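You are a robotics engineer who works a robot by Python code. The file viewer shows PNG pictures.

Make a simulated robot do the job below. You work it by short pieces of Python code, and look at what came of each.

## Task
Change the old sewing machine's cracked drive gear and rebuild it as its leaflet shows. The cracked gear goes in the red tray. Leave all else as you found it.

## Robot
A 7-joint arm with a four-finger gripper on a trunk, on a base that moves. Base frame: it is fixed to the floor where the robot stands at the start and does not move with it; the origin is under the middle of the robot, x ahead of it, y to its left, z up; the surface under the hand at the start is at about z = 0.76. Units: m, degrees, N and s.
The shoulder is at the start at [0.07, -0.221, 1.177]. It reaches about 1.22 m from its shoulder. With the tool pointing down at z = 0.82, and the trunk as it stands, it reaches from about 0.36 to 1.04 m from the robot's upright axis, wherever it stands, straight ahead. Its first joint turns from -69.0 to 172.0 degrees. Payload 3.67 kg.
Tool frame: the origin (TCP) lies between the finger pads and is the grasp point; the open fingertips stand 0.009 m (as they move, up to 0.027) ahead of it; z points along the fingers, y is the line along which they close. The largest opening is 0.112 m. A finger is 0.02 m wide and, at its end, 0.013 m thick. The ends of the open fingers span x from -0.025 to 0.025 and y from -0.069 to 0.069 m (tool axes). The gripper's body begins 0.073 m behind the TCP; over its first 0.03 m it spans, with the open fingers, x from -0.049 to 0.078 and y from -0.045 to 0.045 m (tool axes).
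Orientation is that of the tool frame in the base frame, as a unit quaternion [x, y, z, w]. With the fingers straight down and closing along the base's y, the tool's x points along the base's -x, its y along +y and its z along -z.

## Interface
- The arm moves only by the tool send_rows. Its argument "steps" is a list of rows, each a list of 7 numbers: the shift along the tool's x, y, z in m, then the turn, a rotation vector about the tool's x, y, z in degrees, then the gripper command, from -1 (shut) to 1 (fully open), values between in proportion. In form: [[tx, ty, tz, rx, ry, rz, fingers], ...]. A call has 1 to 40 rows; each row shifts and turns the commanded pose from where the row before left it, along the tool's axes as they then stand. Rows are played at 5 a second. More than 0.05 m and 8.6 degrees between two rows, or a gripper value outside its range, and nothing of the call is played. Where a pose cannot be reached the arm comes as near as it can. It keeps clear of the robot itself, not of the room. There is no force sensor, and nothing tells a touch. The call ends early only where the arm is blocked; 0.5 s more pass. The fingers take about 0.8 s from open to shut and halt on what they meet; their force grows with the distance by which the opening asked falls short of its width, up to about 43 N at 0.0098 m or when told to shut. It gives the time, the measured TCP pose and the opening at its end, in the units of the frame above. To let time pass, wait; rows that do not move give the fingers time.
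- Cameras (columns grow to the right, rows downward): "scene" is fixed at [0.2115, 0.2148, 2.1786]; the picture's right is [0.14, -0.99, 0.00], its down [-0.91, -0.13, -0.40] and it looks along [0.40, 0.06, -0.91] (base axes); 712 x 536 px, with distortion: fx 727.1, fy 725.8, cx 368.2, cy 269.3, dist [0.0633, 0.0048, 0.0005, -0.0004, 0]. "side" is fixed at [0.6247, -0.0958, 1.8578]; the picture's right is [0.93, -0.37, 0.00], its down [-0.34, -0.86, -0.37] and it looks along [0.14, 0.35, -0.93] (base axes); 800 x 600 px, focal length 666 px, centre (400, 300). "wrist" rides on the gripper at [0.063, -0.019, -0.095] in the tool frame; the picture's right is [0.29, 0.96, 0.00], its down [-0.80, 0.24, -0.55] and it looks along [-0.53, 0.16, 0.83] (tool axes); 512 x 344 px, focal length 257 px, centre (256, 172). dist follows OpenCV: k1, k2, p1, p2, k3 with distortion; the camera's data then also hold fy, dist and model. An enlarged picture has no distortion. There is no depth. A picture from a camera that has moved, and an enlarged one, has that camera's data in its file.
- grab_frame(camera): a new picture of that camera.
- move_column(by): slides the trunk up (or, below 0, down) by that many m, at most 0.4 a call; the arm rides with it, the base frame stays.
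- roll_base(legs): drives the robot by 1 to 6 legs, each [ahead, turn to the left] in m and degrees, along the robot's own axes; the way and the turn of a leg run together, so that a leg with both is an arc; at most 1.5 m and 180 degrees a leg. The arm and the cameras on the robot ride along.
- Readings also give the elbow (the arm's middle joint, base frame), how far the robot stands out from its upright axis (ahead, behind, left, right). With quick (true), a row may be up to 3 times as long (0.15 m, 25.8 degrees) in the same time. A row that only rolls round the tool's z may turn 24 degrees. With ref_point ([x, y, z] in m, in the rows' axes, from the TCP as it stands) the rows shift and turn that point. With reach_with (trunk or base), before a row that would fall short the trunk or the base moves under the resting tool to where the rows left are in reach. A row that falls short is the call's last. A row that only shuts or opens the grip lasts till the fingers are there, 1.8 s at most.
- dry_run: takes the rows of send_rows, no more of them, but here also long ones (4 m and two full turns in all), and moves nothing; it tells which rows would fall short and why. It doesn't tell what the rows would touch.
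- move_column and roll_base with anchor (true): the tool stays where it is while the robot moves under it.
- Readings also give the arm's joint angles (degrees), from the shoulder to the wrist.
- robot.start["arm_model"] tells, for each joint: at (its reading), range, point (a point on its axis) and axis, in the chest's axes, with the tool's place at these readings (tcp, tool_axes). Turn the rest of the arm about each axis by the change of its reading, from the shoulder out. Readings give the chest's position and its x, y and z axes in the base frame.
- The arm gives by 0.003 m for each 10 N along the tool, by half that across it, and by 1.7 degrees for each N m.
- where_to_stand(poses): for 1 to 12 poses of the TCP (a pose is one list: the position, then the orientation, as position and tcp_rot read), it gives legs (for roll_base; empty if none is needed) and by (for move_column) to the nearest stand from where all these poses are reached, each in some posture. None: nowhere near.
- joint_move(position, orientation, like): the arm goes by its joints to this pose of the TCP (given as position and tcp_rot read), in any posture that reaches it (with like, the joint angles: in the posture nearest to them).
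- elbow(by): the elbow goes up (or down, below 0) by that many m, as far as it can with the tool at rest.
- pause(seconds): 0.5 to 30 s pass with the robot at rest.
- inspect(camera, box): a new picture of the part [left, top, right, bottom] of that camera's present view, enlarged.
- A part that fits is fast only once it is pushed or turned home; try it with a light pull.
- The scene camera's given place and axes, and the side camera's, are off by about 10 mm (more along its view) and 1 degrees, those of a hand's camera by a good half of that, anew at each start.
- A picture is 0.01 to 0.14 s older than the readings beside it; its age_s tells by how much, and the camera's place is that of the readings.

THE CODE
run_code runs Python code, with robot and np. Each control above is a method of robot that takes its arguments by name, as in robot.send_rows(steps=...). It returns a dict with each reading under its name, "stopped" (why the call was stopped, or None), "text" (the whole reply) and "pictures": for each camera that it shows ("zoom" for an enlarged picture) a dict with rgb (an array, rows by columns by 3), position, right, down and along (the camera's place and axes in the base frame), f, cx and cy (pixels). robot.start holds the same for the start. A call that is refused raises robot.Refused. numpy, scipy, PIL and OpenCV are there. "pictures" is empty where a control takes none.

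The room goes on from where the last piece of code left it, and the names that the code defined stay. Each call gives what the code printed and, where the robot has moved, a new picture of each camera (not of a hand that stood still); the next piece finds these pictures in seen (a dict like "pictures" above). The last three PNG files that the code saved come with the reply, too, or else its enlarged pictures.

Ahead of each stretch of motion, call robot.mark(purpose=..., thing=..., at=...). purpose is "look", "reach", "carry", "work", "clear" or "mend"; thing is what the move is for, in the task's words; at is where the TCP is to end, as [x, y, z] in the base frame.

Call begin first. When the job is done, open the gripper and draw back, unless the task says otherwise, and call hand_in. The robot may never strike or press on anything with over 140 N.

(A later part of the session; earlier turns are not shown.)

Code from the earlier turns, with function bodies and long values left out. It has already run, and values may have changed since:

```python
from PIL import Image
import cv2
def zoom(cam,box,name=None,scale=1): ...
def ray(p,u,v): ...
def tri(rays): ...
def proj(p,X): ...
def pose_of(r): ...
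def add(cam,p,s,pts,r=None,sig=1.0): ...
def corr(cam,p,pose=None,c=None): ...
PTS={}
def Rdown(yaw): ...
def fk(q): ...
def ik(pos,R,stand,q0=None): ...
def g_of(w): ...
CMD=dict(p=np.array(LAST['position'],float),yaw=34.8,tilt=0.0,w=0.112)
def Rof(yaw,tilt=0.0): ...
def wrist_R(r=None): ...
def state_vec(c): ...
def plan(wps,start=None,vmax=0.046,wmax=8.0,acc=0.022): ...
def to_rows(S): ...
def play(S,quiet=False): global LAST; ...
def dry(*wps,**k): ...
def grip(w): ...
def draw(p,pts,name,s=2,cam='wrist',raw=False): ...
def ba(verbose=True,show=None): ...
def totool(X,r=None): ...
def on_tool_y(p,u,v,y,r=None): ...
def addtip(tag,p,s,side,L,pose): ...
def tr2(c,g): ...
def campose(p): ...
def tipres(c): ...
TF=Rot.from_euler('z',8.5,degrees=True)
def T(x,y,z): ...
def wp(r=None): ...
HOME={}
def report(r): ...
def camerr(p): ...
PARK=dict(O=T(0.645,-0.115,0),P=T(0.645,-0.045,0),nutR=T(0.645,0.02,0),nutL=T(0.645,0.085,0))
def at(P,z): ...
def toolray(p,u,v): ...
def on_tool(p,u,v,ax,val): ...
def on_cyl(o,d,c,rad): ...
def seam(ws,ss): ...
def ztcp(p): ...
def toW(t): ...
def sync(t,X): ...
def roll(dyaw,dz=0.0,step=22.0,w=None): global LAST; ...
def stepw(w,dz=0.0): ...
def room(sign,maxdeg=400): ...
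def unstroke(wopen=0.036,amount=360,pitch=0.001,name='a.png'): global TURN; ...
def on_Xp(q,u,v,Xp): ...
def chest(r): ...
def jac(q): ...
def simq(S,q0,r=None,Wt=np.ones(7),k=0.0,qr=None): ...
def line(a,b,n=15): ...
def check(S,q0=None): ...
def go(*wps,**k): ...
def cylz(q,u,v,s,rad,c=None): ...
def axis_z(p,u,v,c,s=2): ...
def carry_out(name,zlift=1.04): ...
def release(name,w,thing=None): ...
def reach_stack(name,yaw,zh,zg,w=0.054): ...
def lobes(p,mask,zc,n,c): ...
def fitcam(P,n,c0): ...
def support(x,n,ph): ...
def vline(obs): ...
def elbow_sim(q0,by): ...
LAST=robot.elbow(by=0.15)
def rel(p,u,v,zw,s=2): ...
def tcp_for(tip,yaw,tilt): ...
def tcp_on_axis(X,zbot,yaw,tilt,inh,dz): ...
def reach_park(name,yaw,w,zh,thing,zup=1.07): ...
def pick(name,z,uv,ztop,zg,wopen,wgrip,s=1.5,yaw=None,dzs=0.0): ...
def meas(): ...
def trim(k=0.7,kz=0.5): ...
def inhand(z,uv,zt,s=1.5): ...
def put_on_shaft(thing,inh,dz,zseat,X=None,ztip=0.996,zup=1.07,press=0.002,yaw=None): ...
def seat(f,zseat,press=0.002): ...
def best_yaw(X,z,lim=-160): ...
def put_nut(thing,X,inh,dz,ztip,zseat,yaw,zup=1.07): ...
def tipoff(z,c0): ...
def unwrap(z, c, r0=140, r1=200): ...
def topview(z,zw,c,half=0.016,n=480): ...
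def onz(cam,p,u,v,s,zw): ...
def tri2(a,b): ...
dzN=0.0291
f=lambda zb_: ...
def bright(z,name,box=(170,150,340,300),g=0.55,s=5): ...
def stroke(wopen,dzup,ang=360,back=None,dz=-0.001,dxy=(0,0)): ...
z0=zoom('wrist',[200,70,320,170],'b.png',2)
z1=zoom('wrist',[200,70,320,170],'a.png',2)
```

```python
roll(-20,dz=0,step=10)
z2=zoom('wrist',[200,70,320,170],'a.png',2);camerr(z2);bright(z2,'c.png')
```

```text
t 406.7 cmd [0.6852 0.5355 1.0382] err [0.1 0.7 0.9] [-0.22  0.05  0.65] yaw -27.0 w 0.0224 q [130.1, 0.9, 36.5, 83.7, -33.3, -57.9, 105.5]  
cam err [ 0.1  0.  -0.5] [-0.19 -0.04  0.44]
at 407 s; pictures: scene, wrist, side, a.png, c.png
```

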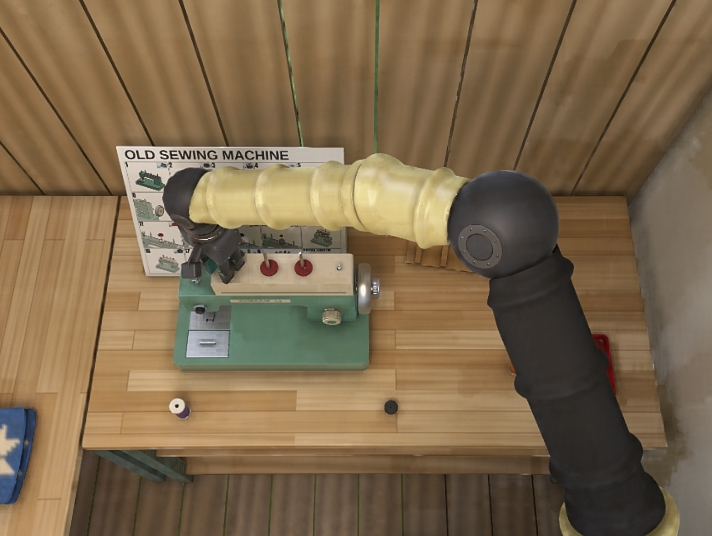

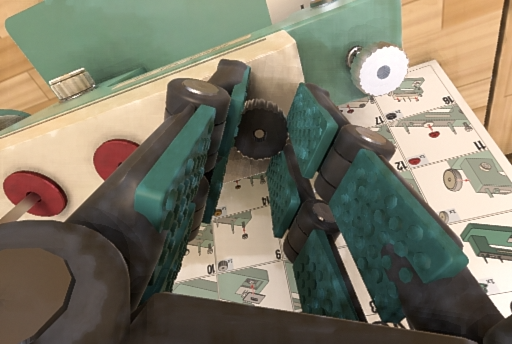

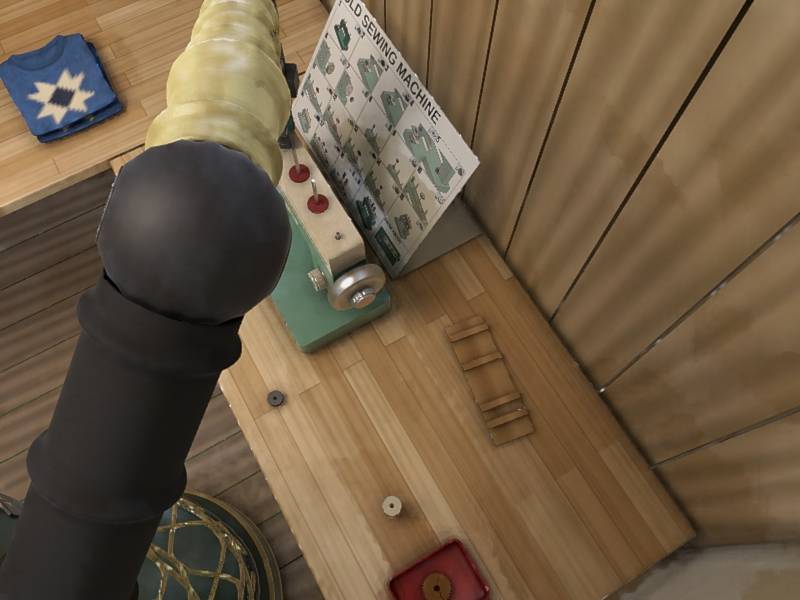

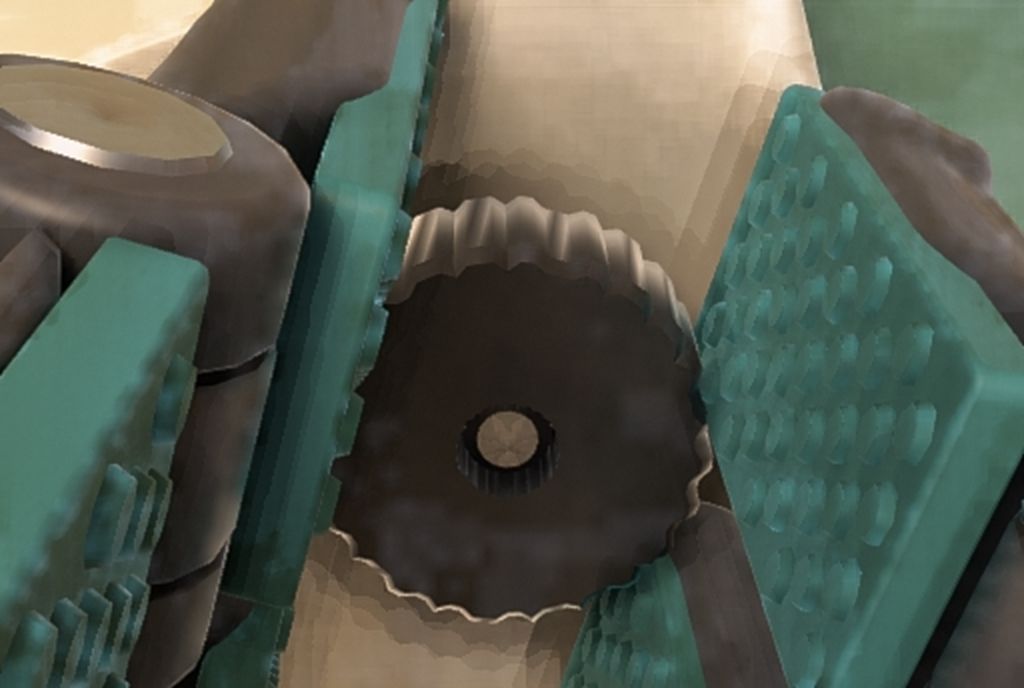

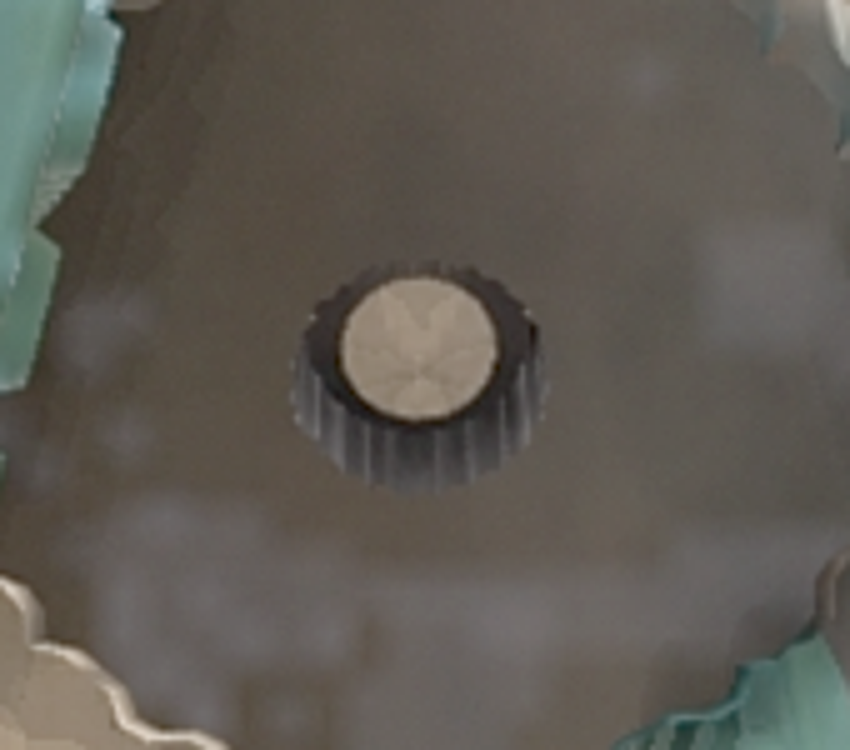

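```python
roll(-20,dz=0,step=10)
z3=zoom('wrist',[200,70,320,170],'a.png',2);camerr(z3)
```

```text
t 407.7 cmd [0.6852 0.5355 1.0382] err [-0.1  0.6  0.9] [ 0.01 -0.26  0.33] yaw -47.0 w 0.0224 q [132.2, -1.7, 32.6, 83.9, -27.8, -55.8, 122.0]  
cam err [-0.5  0.4 -1.7] [ 0.01 -0.24  0.42]
at 408 s; pictures: scene, wrist, side, a.png
```

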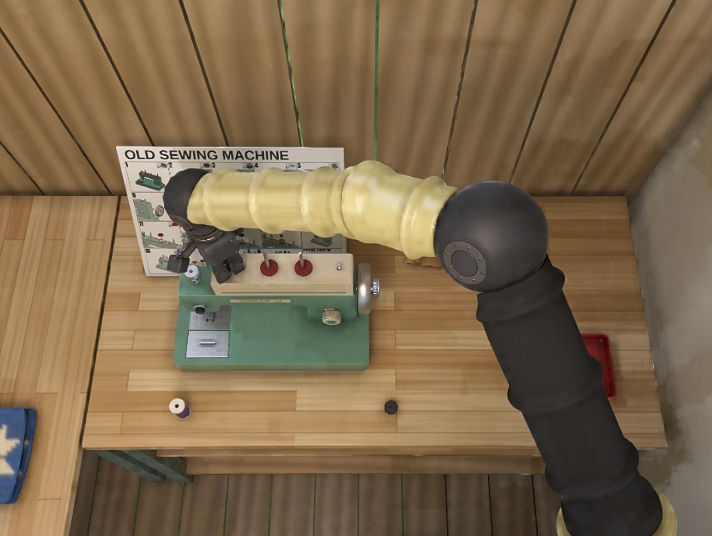

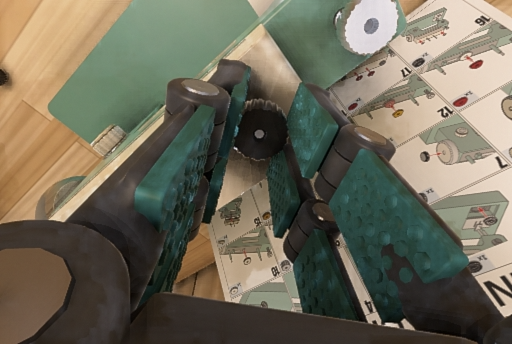

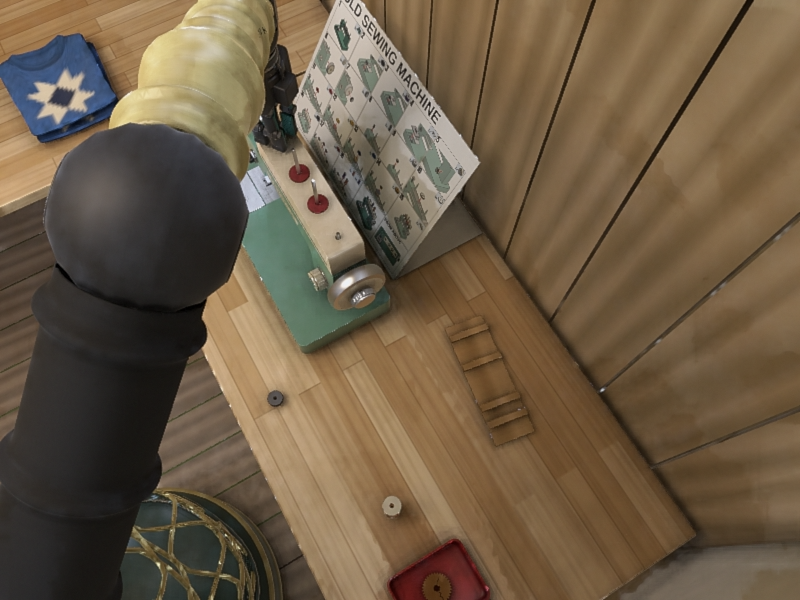

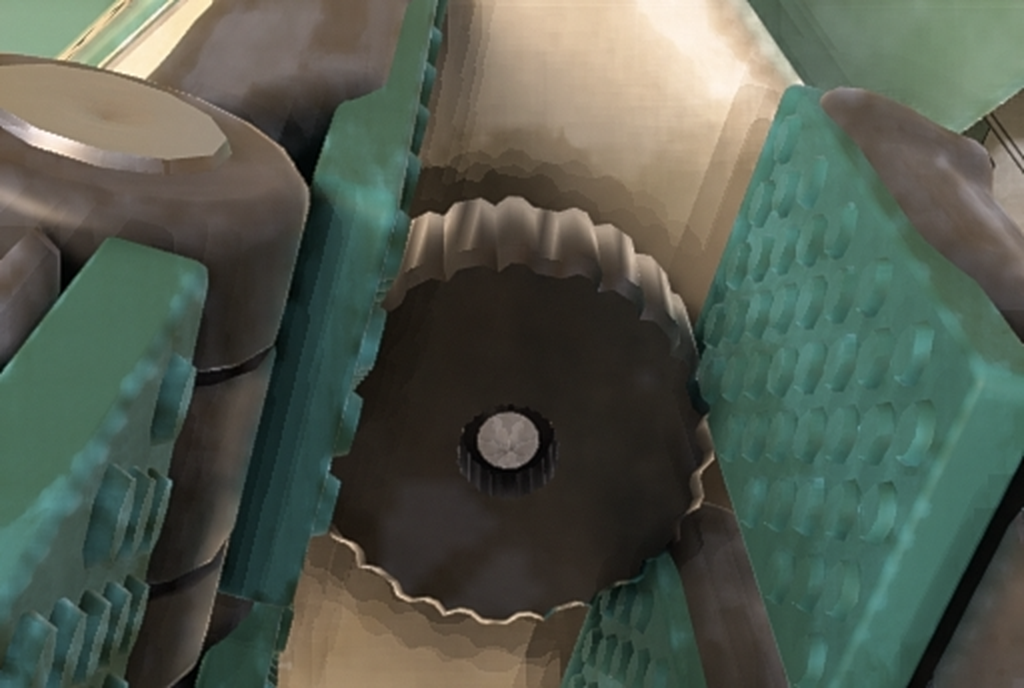

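```python
def side_unwrap(z,c,zt=0.017,R=0.0131,h=0.014,angs=np.linspace(-60,60,900)):
    t=on_tool(z,c[0]/2,c[1]/2,2,zt)
    cp,cR=campose(z);q=corr('wrist',z)
    a0=np.arctan2(-0.019-t[1],0.063-t[0])
    A,H=np.meshgrid(a0+np.radians(angs),np.linspace(-0.004,h,160))
    X=np.stack([t[0]+R*np.cos(A),t[1]+R*np.sin(A),zt+H],-1)
    P=cR.apply(X.reshape(-1,3)).reshape(X.shape)+cp-np.array(q['position'])
    a=P@np.array(q['along']);u=z['cx']+z['f']*(P@np.array(q['right']))/a;v=z['cy']+z['f']*(P@np.array(q['down']))/a
    im=cv2.remap(z['rgb'],u.astype(np.float32),v.astype(np.float32),cv2.INTER_CUBIC)
    return ((im/255.)**0.7*255).astype(np.uint8)
ims=[side_unwrap(zz,c) for zz,c in [(z0,(509,446)),(z1,(508,449)),(z2,(508,450)),(z3,(508,450))]]
im=np.vstack(ims);im[:,::75]=[255,0,0]
Image.fromarray(im).save('a.png')
```

```text
at 408 s; pictures: a.png
```

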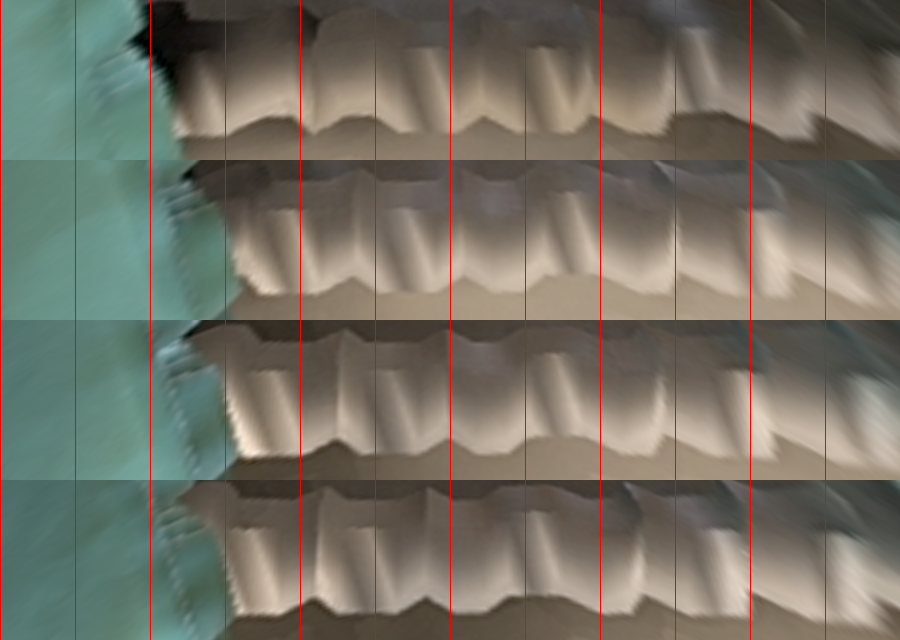

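```python
roll(-25,dz=0,step=10)
z4=zoom('wrist',[200,70,320,170],'b.png',2);camerr(z4)
ims=[side_unwrap(zz,c) for zz,c in [(z2,(508,450)),(z3,(508,450)),(z4,(508,450))]]
im=np.vstack(ims);im[:,::75]=[255,0,0]
Image.fromarray(im).save('a.png')
```

```text
t 408.8 cmd [0.6852 0.5355 1.0382] err [-0.1  0.6  0.9] [-0.04 -0.25  0.8 ] yaw -72.0 w 0.0232 q [134.3, -5.3, 27.9, 84.0, -20.6, -54.0, 142.0]  
cam err [-0.4 -0.5 -1.2] [-0.09 -0.31  0.6 ]
at 409 s; pictures: scene, wrist, side, b.png, a.png
```

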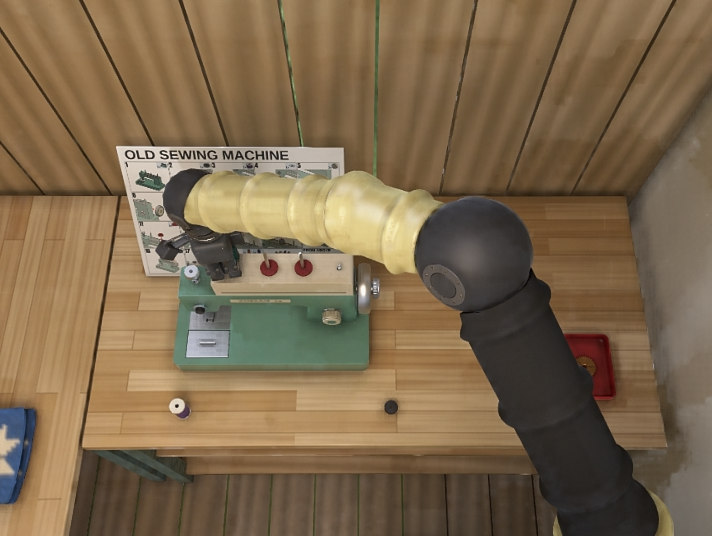

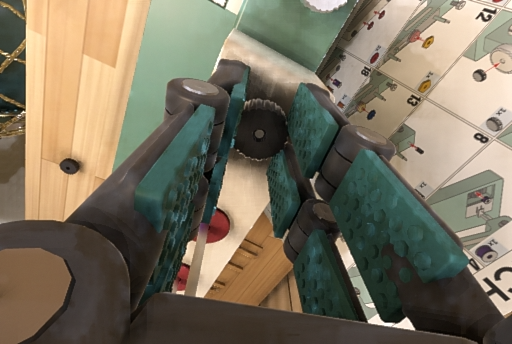

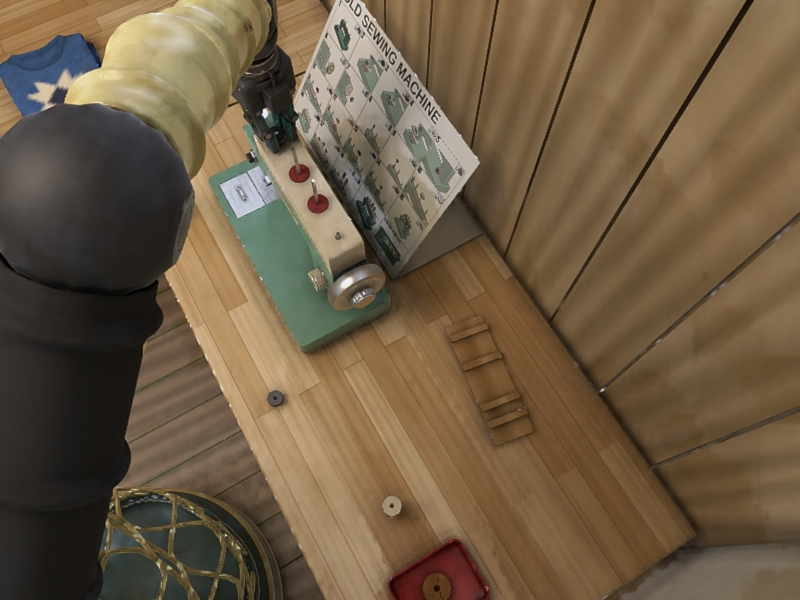

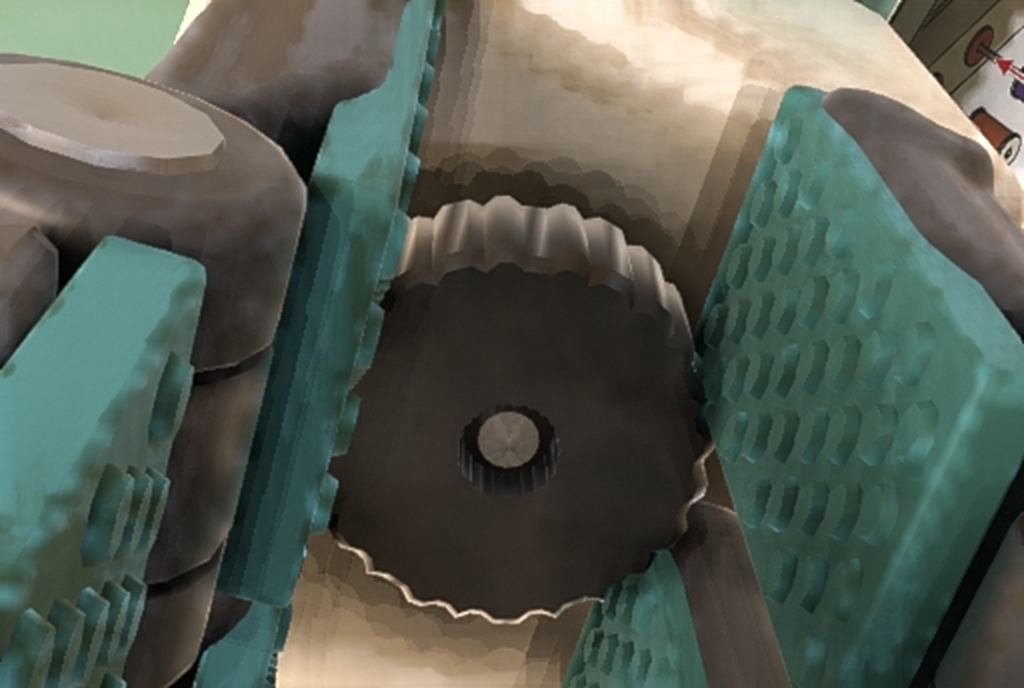

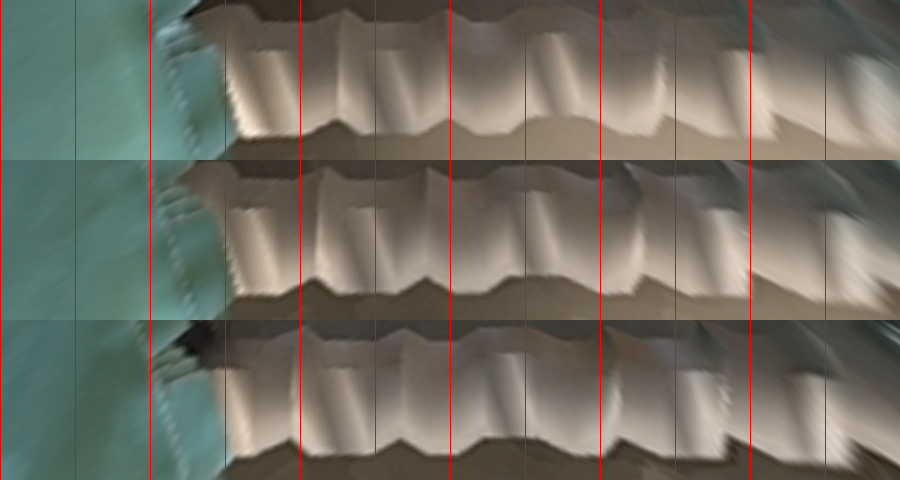

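```python
roll(-20,dz=0,step=10)
z5=zoom('wrist',[200,70,320,170],'b.png',2);camerr(z5)
ims=[side_unwrap(zz,c) for zz,c in [(z3,(508,450)),(z4,(508,450)),(z5,(508,450))]]
im=np.vstack(ims);im[:,::75]=[255,0,0]
Image.fromarray(im).save('a.png')
```

```text
t 409.7 cmd [0.6852 0.5355 1.0382] err [-0.1  0.6  0.9] [-0.09 -0.4   1.27] yaw -92.0 w 0.0232 q [135.6, -8.1, 24.3, 83.9, -14.7, -53.0, 157.5]  
cam err [-0.3  1.1 -0.6] [-0.11 -0.36  1.11]
at 410 s; pictures: scene, wrist, side, b.png, a.png
```

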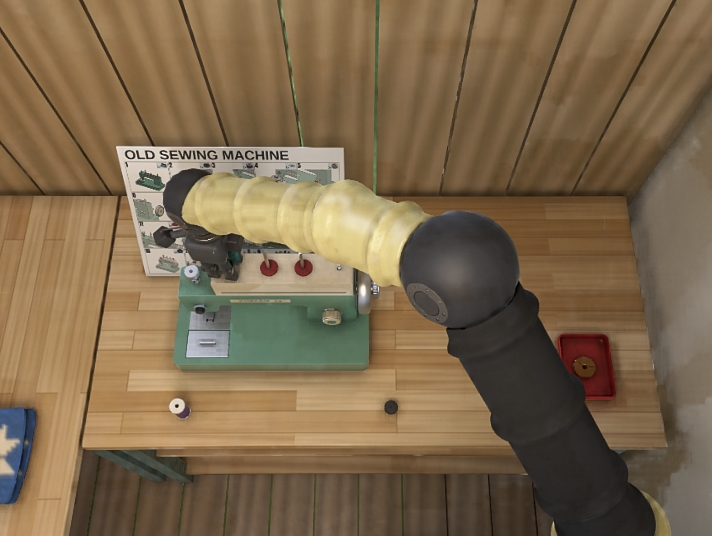

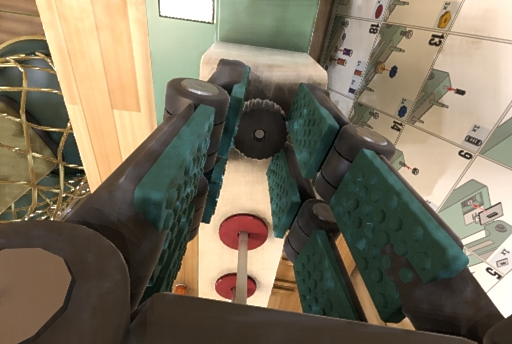

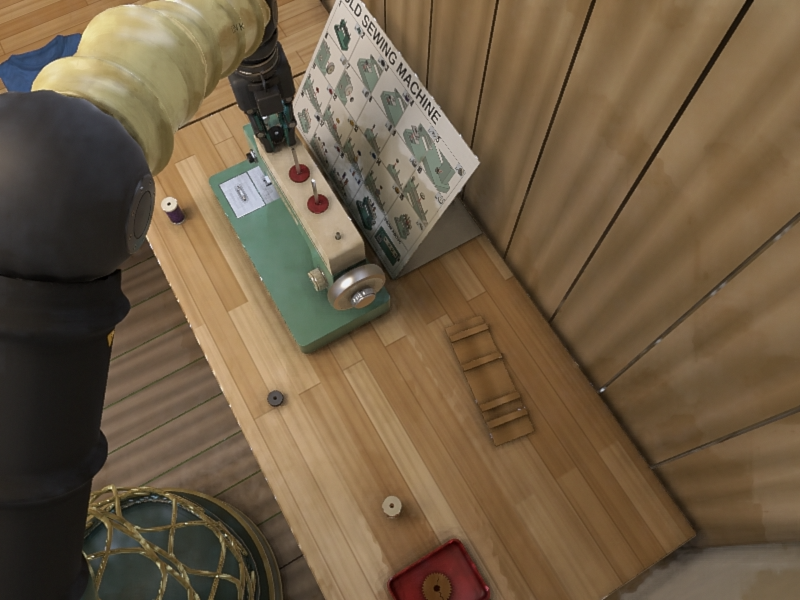

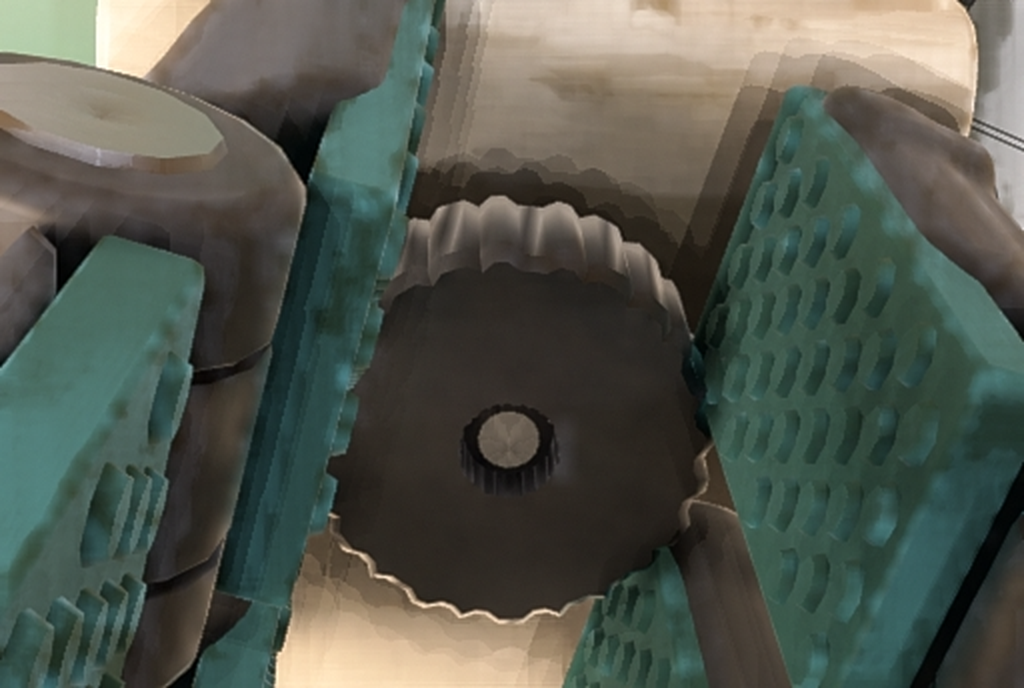

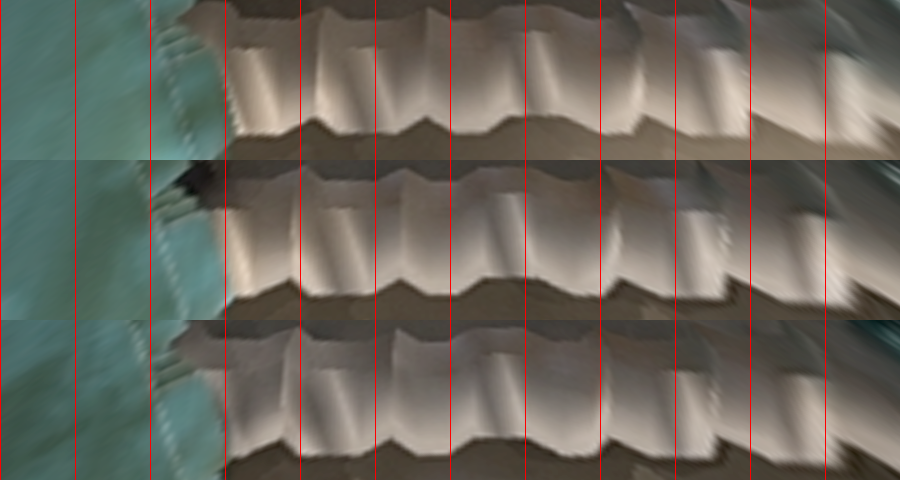

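```python
robot.mark(purpose='clear',thing='left black nut',at=list(at(CMD['p'],1.09)))
stepw(0.038)
P=PARK['nutR'];print(P)
for yy in (8.5,50,98.5):
    W=[dict(z=1.085,r=0.02),dict(p=at(CMD['p']+[-0.09,-0.04,0],1.085),yaw=CMD['yaw']+(yy-CMD['yaw'])*0.3,r=0.06),dict(p=at(P,0.98),yaw=CMD['yaw']+(yy-CMD['yaw'])*0.75,w=0.042,r=0.09),dict(p=at(P,0.815),yaw=yy)]
    S=plan(W,wmax=8.4);o=check(S);print(yy,len(S))
    S2=plan([dict(z=0.79),dict(p=at(P*0.85+HOME['nutR']*0.15,1.085),yaw=(yy+250)/2,r=0.09),dict(p=at(HOME['nutR'],1.085),yaw=250,r=0.02),dict(z=1.04)],start=dict(p=S[-1,:3],yaw=yy,tilt=0,w=0.04),wmax=8.4);o2=check(S2,o[-1,:7]);print(len(S2))
```

```text
t 410.6 cmd [0.6852 0.5355 1.0382] err [0.2 1.  0.1] [-0.01 -0.32  0.06] yaw -92.0 w 0.0384 q [135.8, -8.3, 24.1, 84.0, -14.3, -52.9, 158.3]  
[0.5388 0.217  0.    ]
elbow Y min -0.094 X max 0.560 z min 1.514 q end [135.  -6.  13. 133. -71.  -5. 110.] |J6| min 5
8.5 17
elbow Y min -0.287 X max 0.707 z min 1.366 q end [ 118.   36.   64.  106.  -71.  -76. -153.] |J6| min 3
33
elbow Y min -0.145 X max 0.631 z min 1.482 q end [130.   9.  21. 133. -89. -22.  81.] |J6| min 22
50 21
elbow Y min -0.281 X max 0.697 z min 1.390 q end [ 121.   35.   61.  105.  -68.  -75. -155.] |J6| min 21
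28
elbow Y min -0.198 X max 0.686 z min 1.422 q end [124.  22.  31. 133. -94. -37.  32.] |J6| min 37
98.5 27
elbow Y min -0.282 X max 0.693 z min 1.400 q end [ 123.   35.   59.  105.  -67.  -73. -155.] |J6| min 36
22
at 411 s; pictures: scene, wrist, side
```

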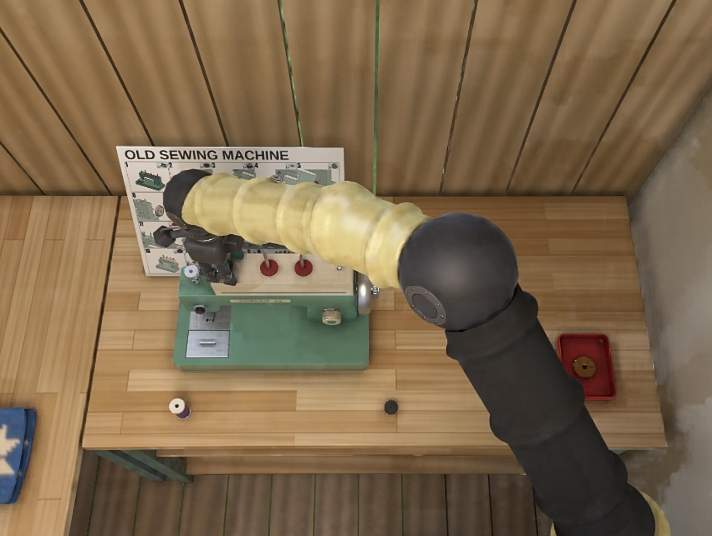

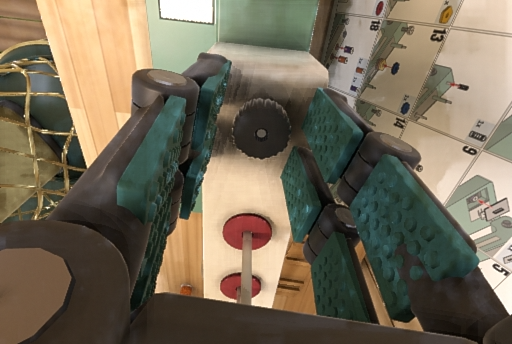

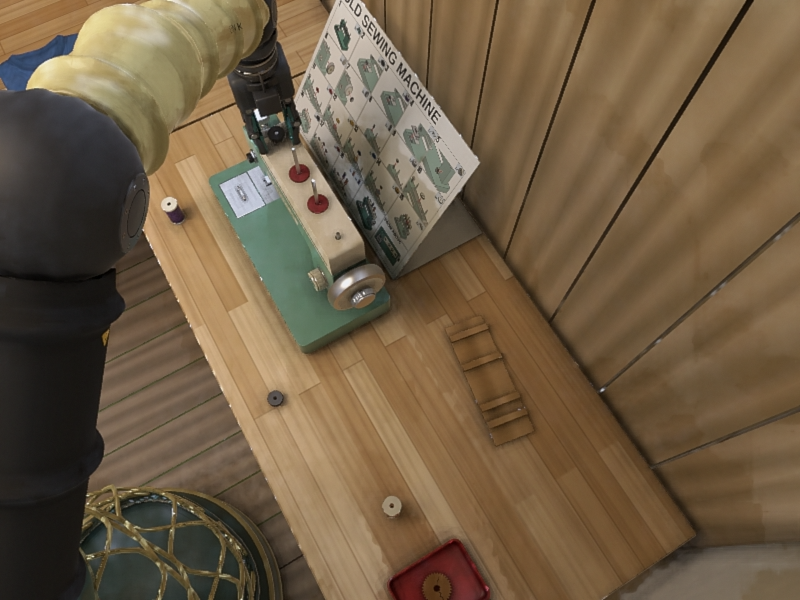

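```python
robot.mark(purpose='reach',thing='right black nut',at=list(at(P,0.789)))
go(*W,wmax=8.4)
z=zoom('wrist',[200,60,320,160],'a.png',1.5);camerr(z)
print(TF.inv().apply(LAST['elbow']))
```

```text
elbow Y min -0.198 X max 0.686 z min 1.422 q end [124.  22.  31. 133. -94. -37.  32.] |J6| min 37
t 416.6 cmd [0.5388 0.217  0.815 ] err [-1.2 -0.2 -0.9] [-0.06 -0.25  0.01] yaw 98.5 w 0.0411 q [123.8, 21.2, 30.4, 133.1, -94.5, -36.7, 33.1]  
cam err [-0.9  0.1 -1.7] [ 0.04 -0.26  0.08]
[ 0.6843 -0.1227  1.4223]
at 417 s; pictures: scene, wrist, side, a.png
```

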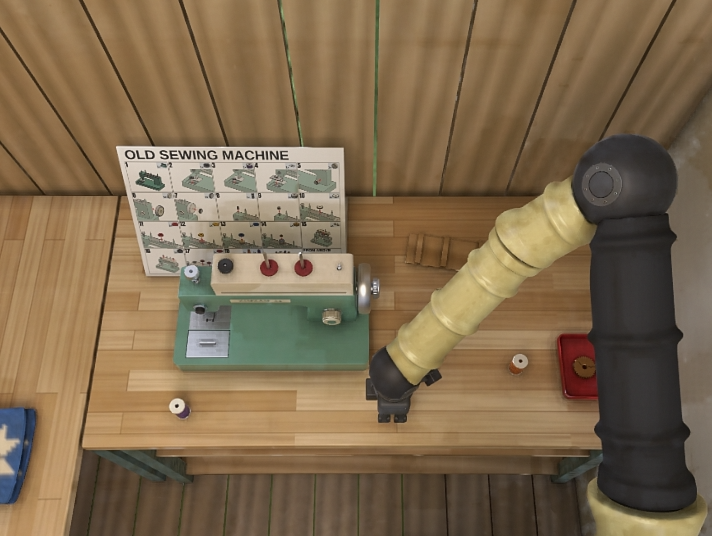

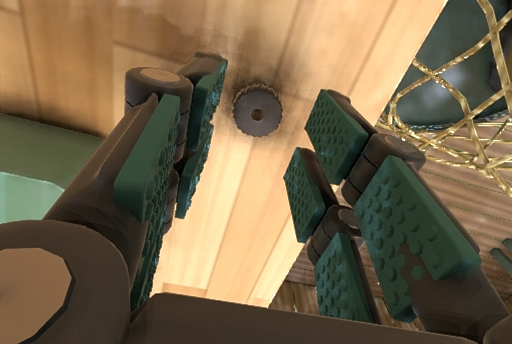

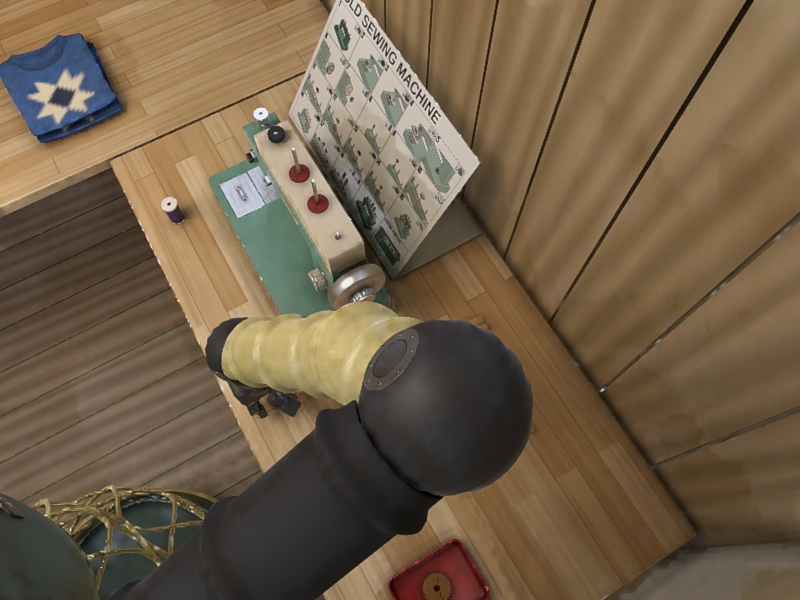

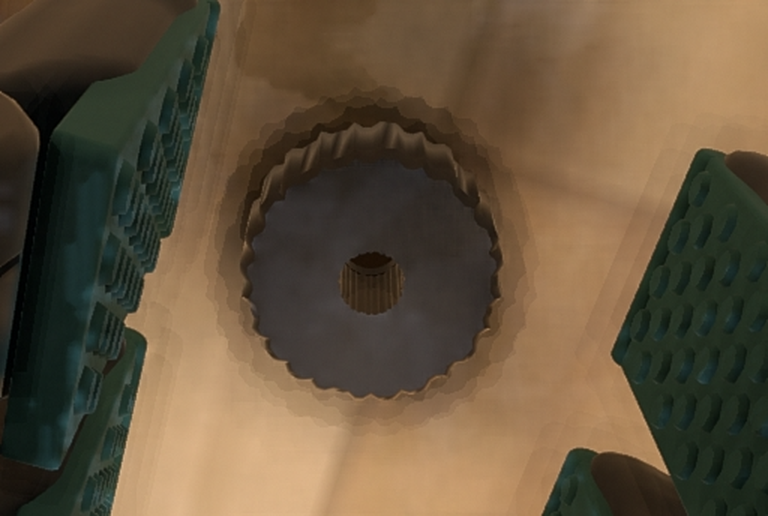

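```python
zb=pick('nutR',z,(372,283),0.772,0.7895,0.038,0.0,dzs=-0.0005)
print(np.round((meas()-CMD['p'])*1000,1))
```

```text
part [-0.     -0.0006  0.042 ] [0.5394 0.2171 0.773 ]
elbow Y min -0.124 X max 0.695 z min 1.403 q end [121.  21.  30. 132. -98. -36.  35.] |J6| min 36
t 417.8 cmd [0.5394 0.2171 0.7895] err [-0.2  0.7  0.8] [-0.06 -0.25  0.01] yaw 98.5 w 0.0378 q [121.1, 20.2, 29.5, 132.0, -98.2, -35.8, 35.9]  
t 418.6 cmd [0.5394 0.2171 0.7895] err [0.1 0.6 0.6] [-0.06 -0.25  0.01] yaw 98.5 w 0.0228 q [121.1, 20.2, 29.5, 131.9, -98.2, -35.7, 35.8]  
cam err [-0.6  1.6 -1.1] [ 0.21 -0.31 -0.09]
[-0.3  1.1 -0.3]
at 419 s; pictures: scene, wrist, side, a.png
```

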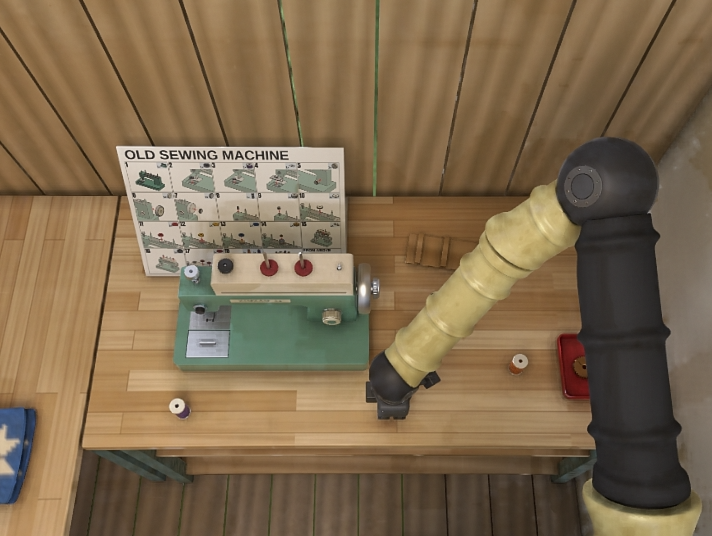

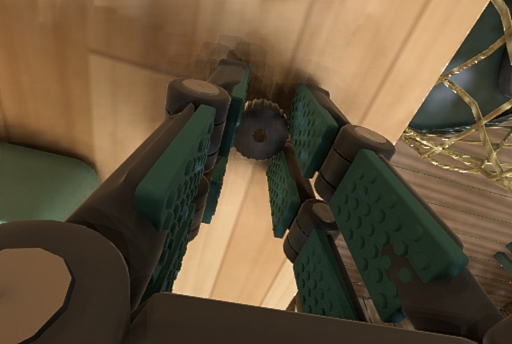

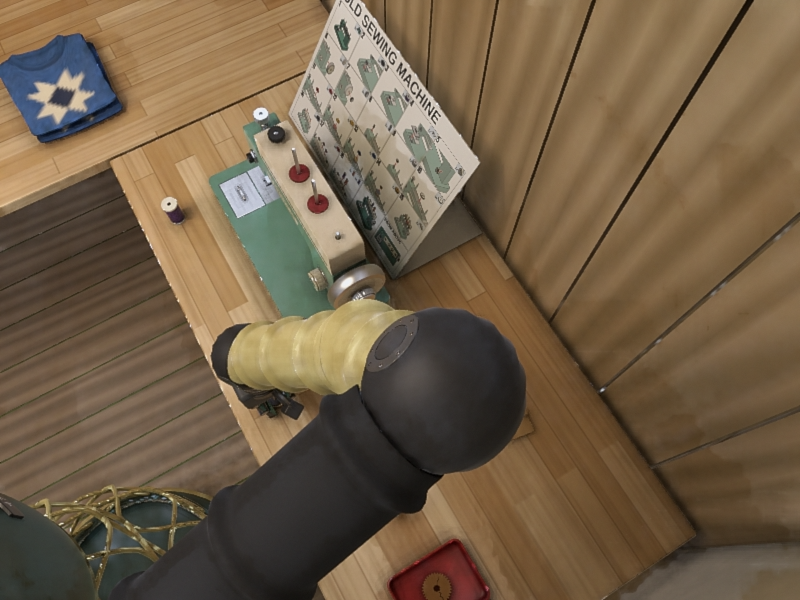

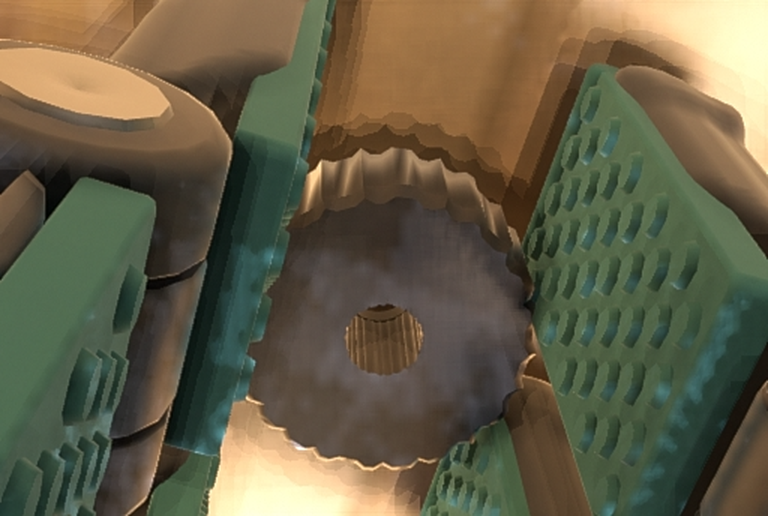

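```python
inh=inhand(zb,(384,339),0.0171)
XR=PTS['studR'].copy();y=254.0
f=lambda zb_:tcp_on_axis(XR,zb_,y,0,inh,dzN)
zup=1.08
W=[dict(dp=[0,0,0.03],v=0.025,r=0.01),dict(p=at(CMD['p']*0.7+f(0)*0.3,zup),yaw=CMD['yaw']+(y-CMD['yaw'])*0.35,r=0.08),dict(p=at(f(0),zup),yaw=y,r=0.02),dict(p=f(1.0195+0.018)),dict(p=f(1.0195+0.005),v=0.012)]
S=plan(W,wmax=8.4);o=check(S);print(np.round(np.c_[S[::2,:4],o[:,7:]],3))
print(TF.inv().apply(S[:,:3]).round(3)[::2])
```

```text
in hand [-0.      0.0005  0.0171]
elbow Y min -0.268 X max 0.698 z min 1.391 q end [ 121.   35.   61.  106.  -68.  -74. -159.] |J6| min 36
[[  0.539   0.217   0.79   98.5     0.695  -0.111   1.404]
 [  0.543   0.22    0.838 102.296   0.674  -0.13    1.446]
 [  0.559   0.231   0.918 119.006   0.642  -0.175   1.494]
 [  0.575   0.242   0.998 135.736   0.625  -0.23    1.507]
 [  0.592   0.254   1.061 152.466   0.619  -0.263   1.505]
 [  0.611   0.268   1.08  169.195   0.631  -0.268   1.49 ]
 [  0.632   0.282   1.08  185.925   0.646  -0.265   1.47 ]
 [  0.652   0.297   1.08  202.654   0.66   -0.26    1.451]
 [  0.672   0.311   1.08  219.384   0.672  -0.253   1.434]
 [  0.692   0.325   1.08  236.114   0.682  -0.245   1.418]
 [  0.711   0.339   1.079 251.811   0.691  -0.237   1.403]
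 [  0.714   0.341   1.054 254.      0.698  -0.232   1.391]]
[[0.566 0.135 0.79 ]
 [0.57  0.137 0.838]
 [0.587 0.146 0.918]
 [0.605 0.155 0.998]
 [0.623 0.164 1.061]
 [0.644 0.175 1.08 ]
 [0.666 0.186 1.08 ]
 [0.689 0.197 1.08 ]
 [0.711 0.208 1.08 ]
 [0.733 0.219 1.08 ]
 [0.754 0.23  1.079]
 [0.756 0.231 1.054]]
at 419 s; pictures: none, as the robot has not moved
```

```python
robot.mark(purpose='carry',thing='right black nut',at=list(f(1.013)))
go(*W,wmax=8.4)
print(np.round((meas()-CMD['p'])*1000,1),TF.inv().apply(LAST['elbow']))
z=zoom('wrist',[200,70,320,170],'a.png',2);camerr(z)
zs=zoom('scene',[305,230,375,295],'b.png',1.5)
zd=zoom('side',[300,195,370,265],'c.png',1.5)
```

```text
elbow Y min -0.268 X max 0.698 z min 1.391 q end [ 121.   35.   61.  106.  -68.  -74. -159.] |J6| min 36
t 423.5 cmd [0.714  0.3406 1.0536] err [-0.7  0.6  2.4] [ 0.18 -0.44 -0.26] yaw 254.0 w 0.0228 q [120.8, 35.5, 61.3, 106.0, -68.6, -74.8, -157.7]  
[-0.5  0.1  1.6] [ 0.6991 -0.2316  1.3905]
cam err [-0.4 -0.5  0.7] [ 0.08 -0.42 -0.16]
at 423 s; pictures: scene, wrist, side, a.png, b.png, c.png
```

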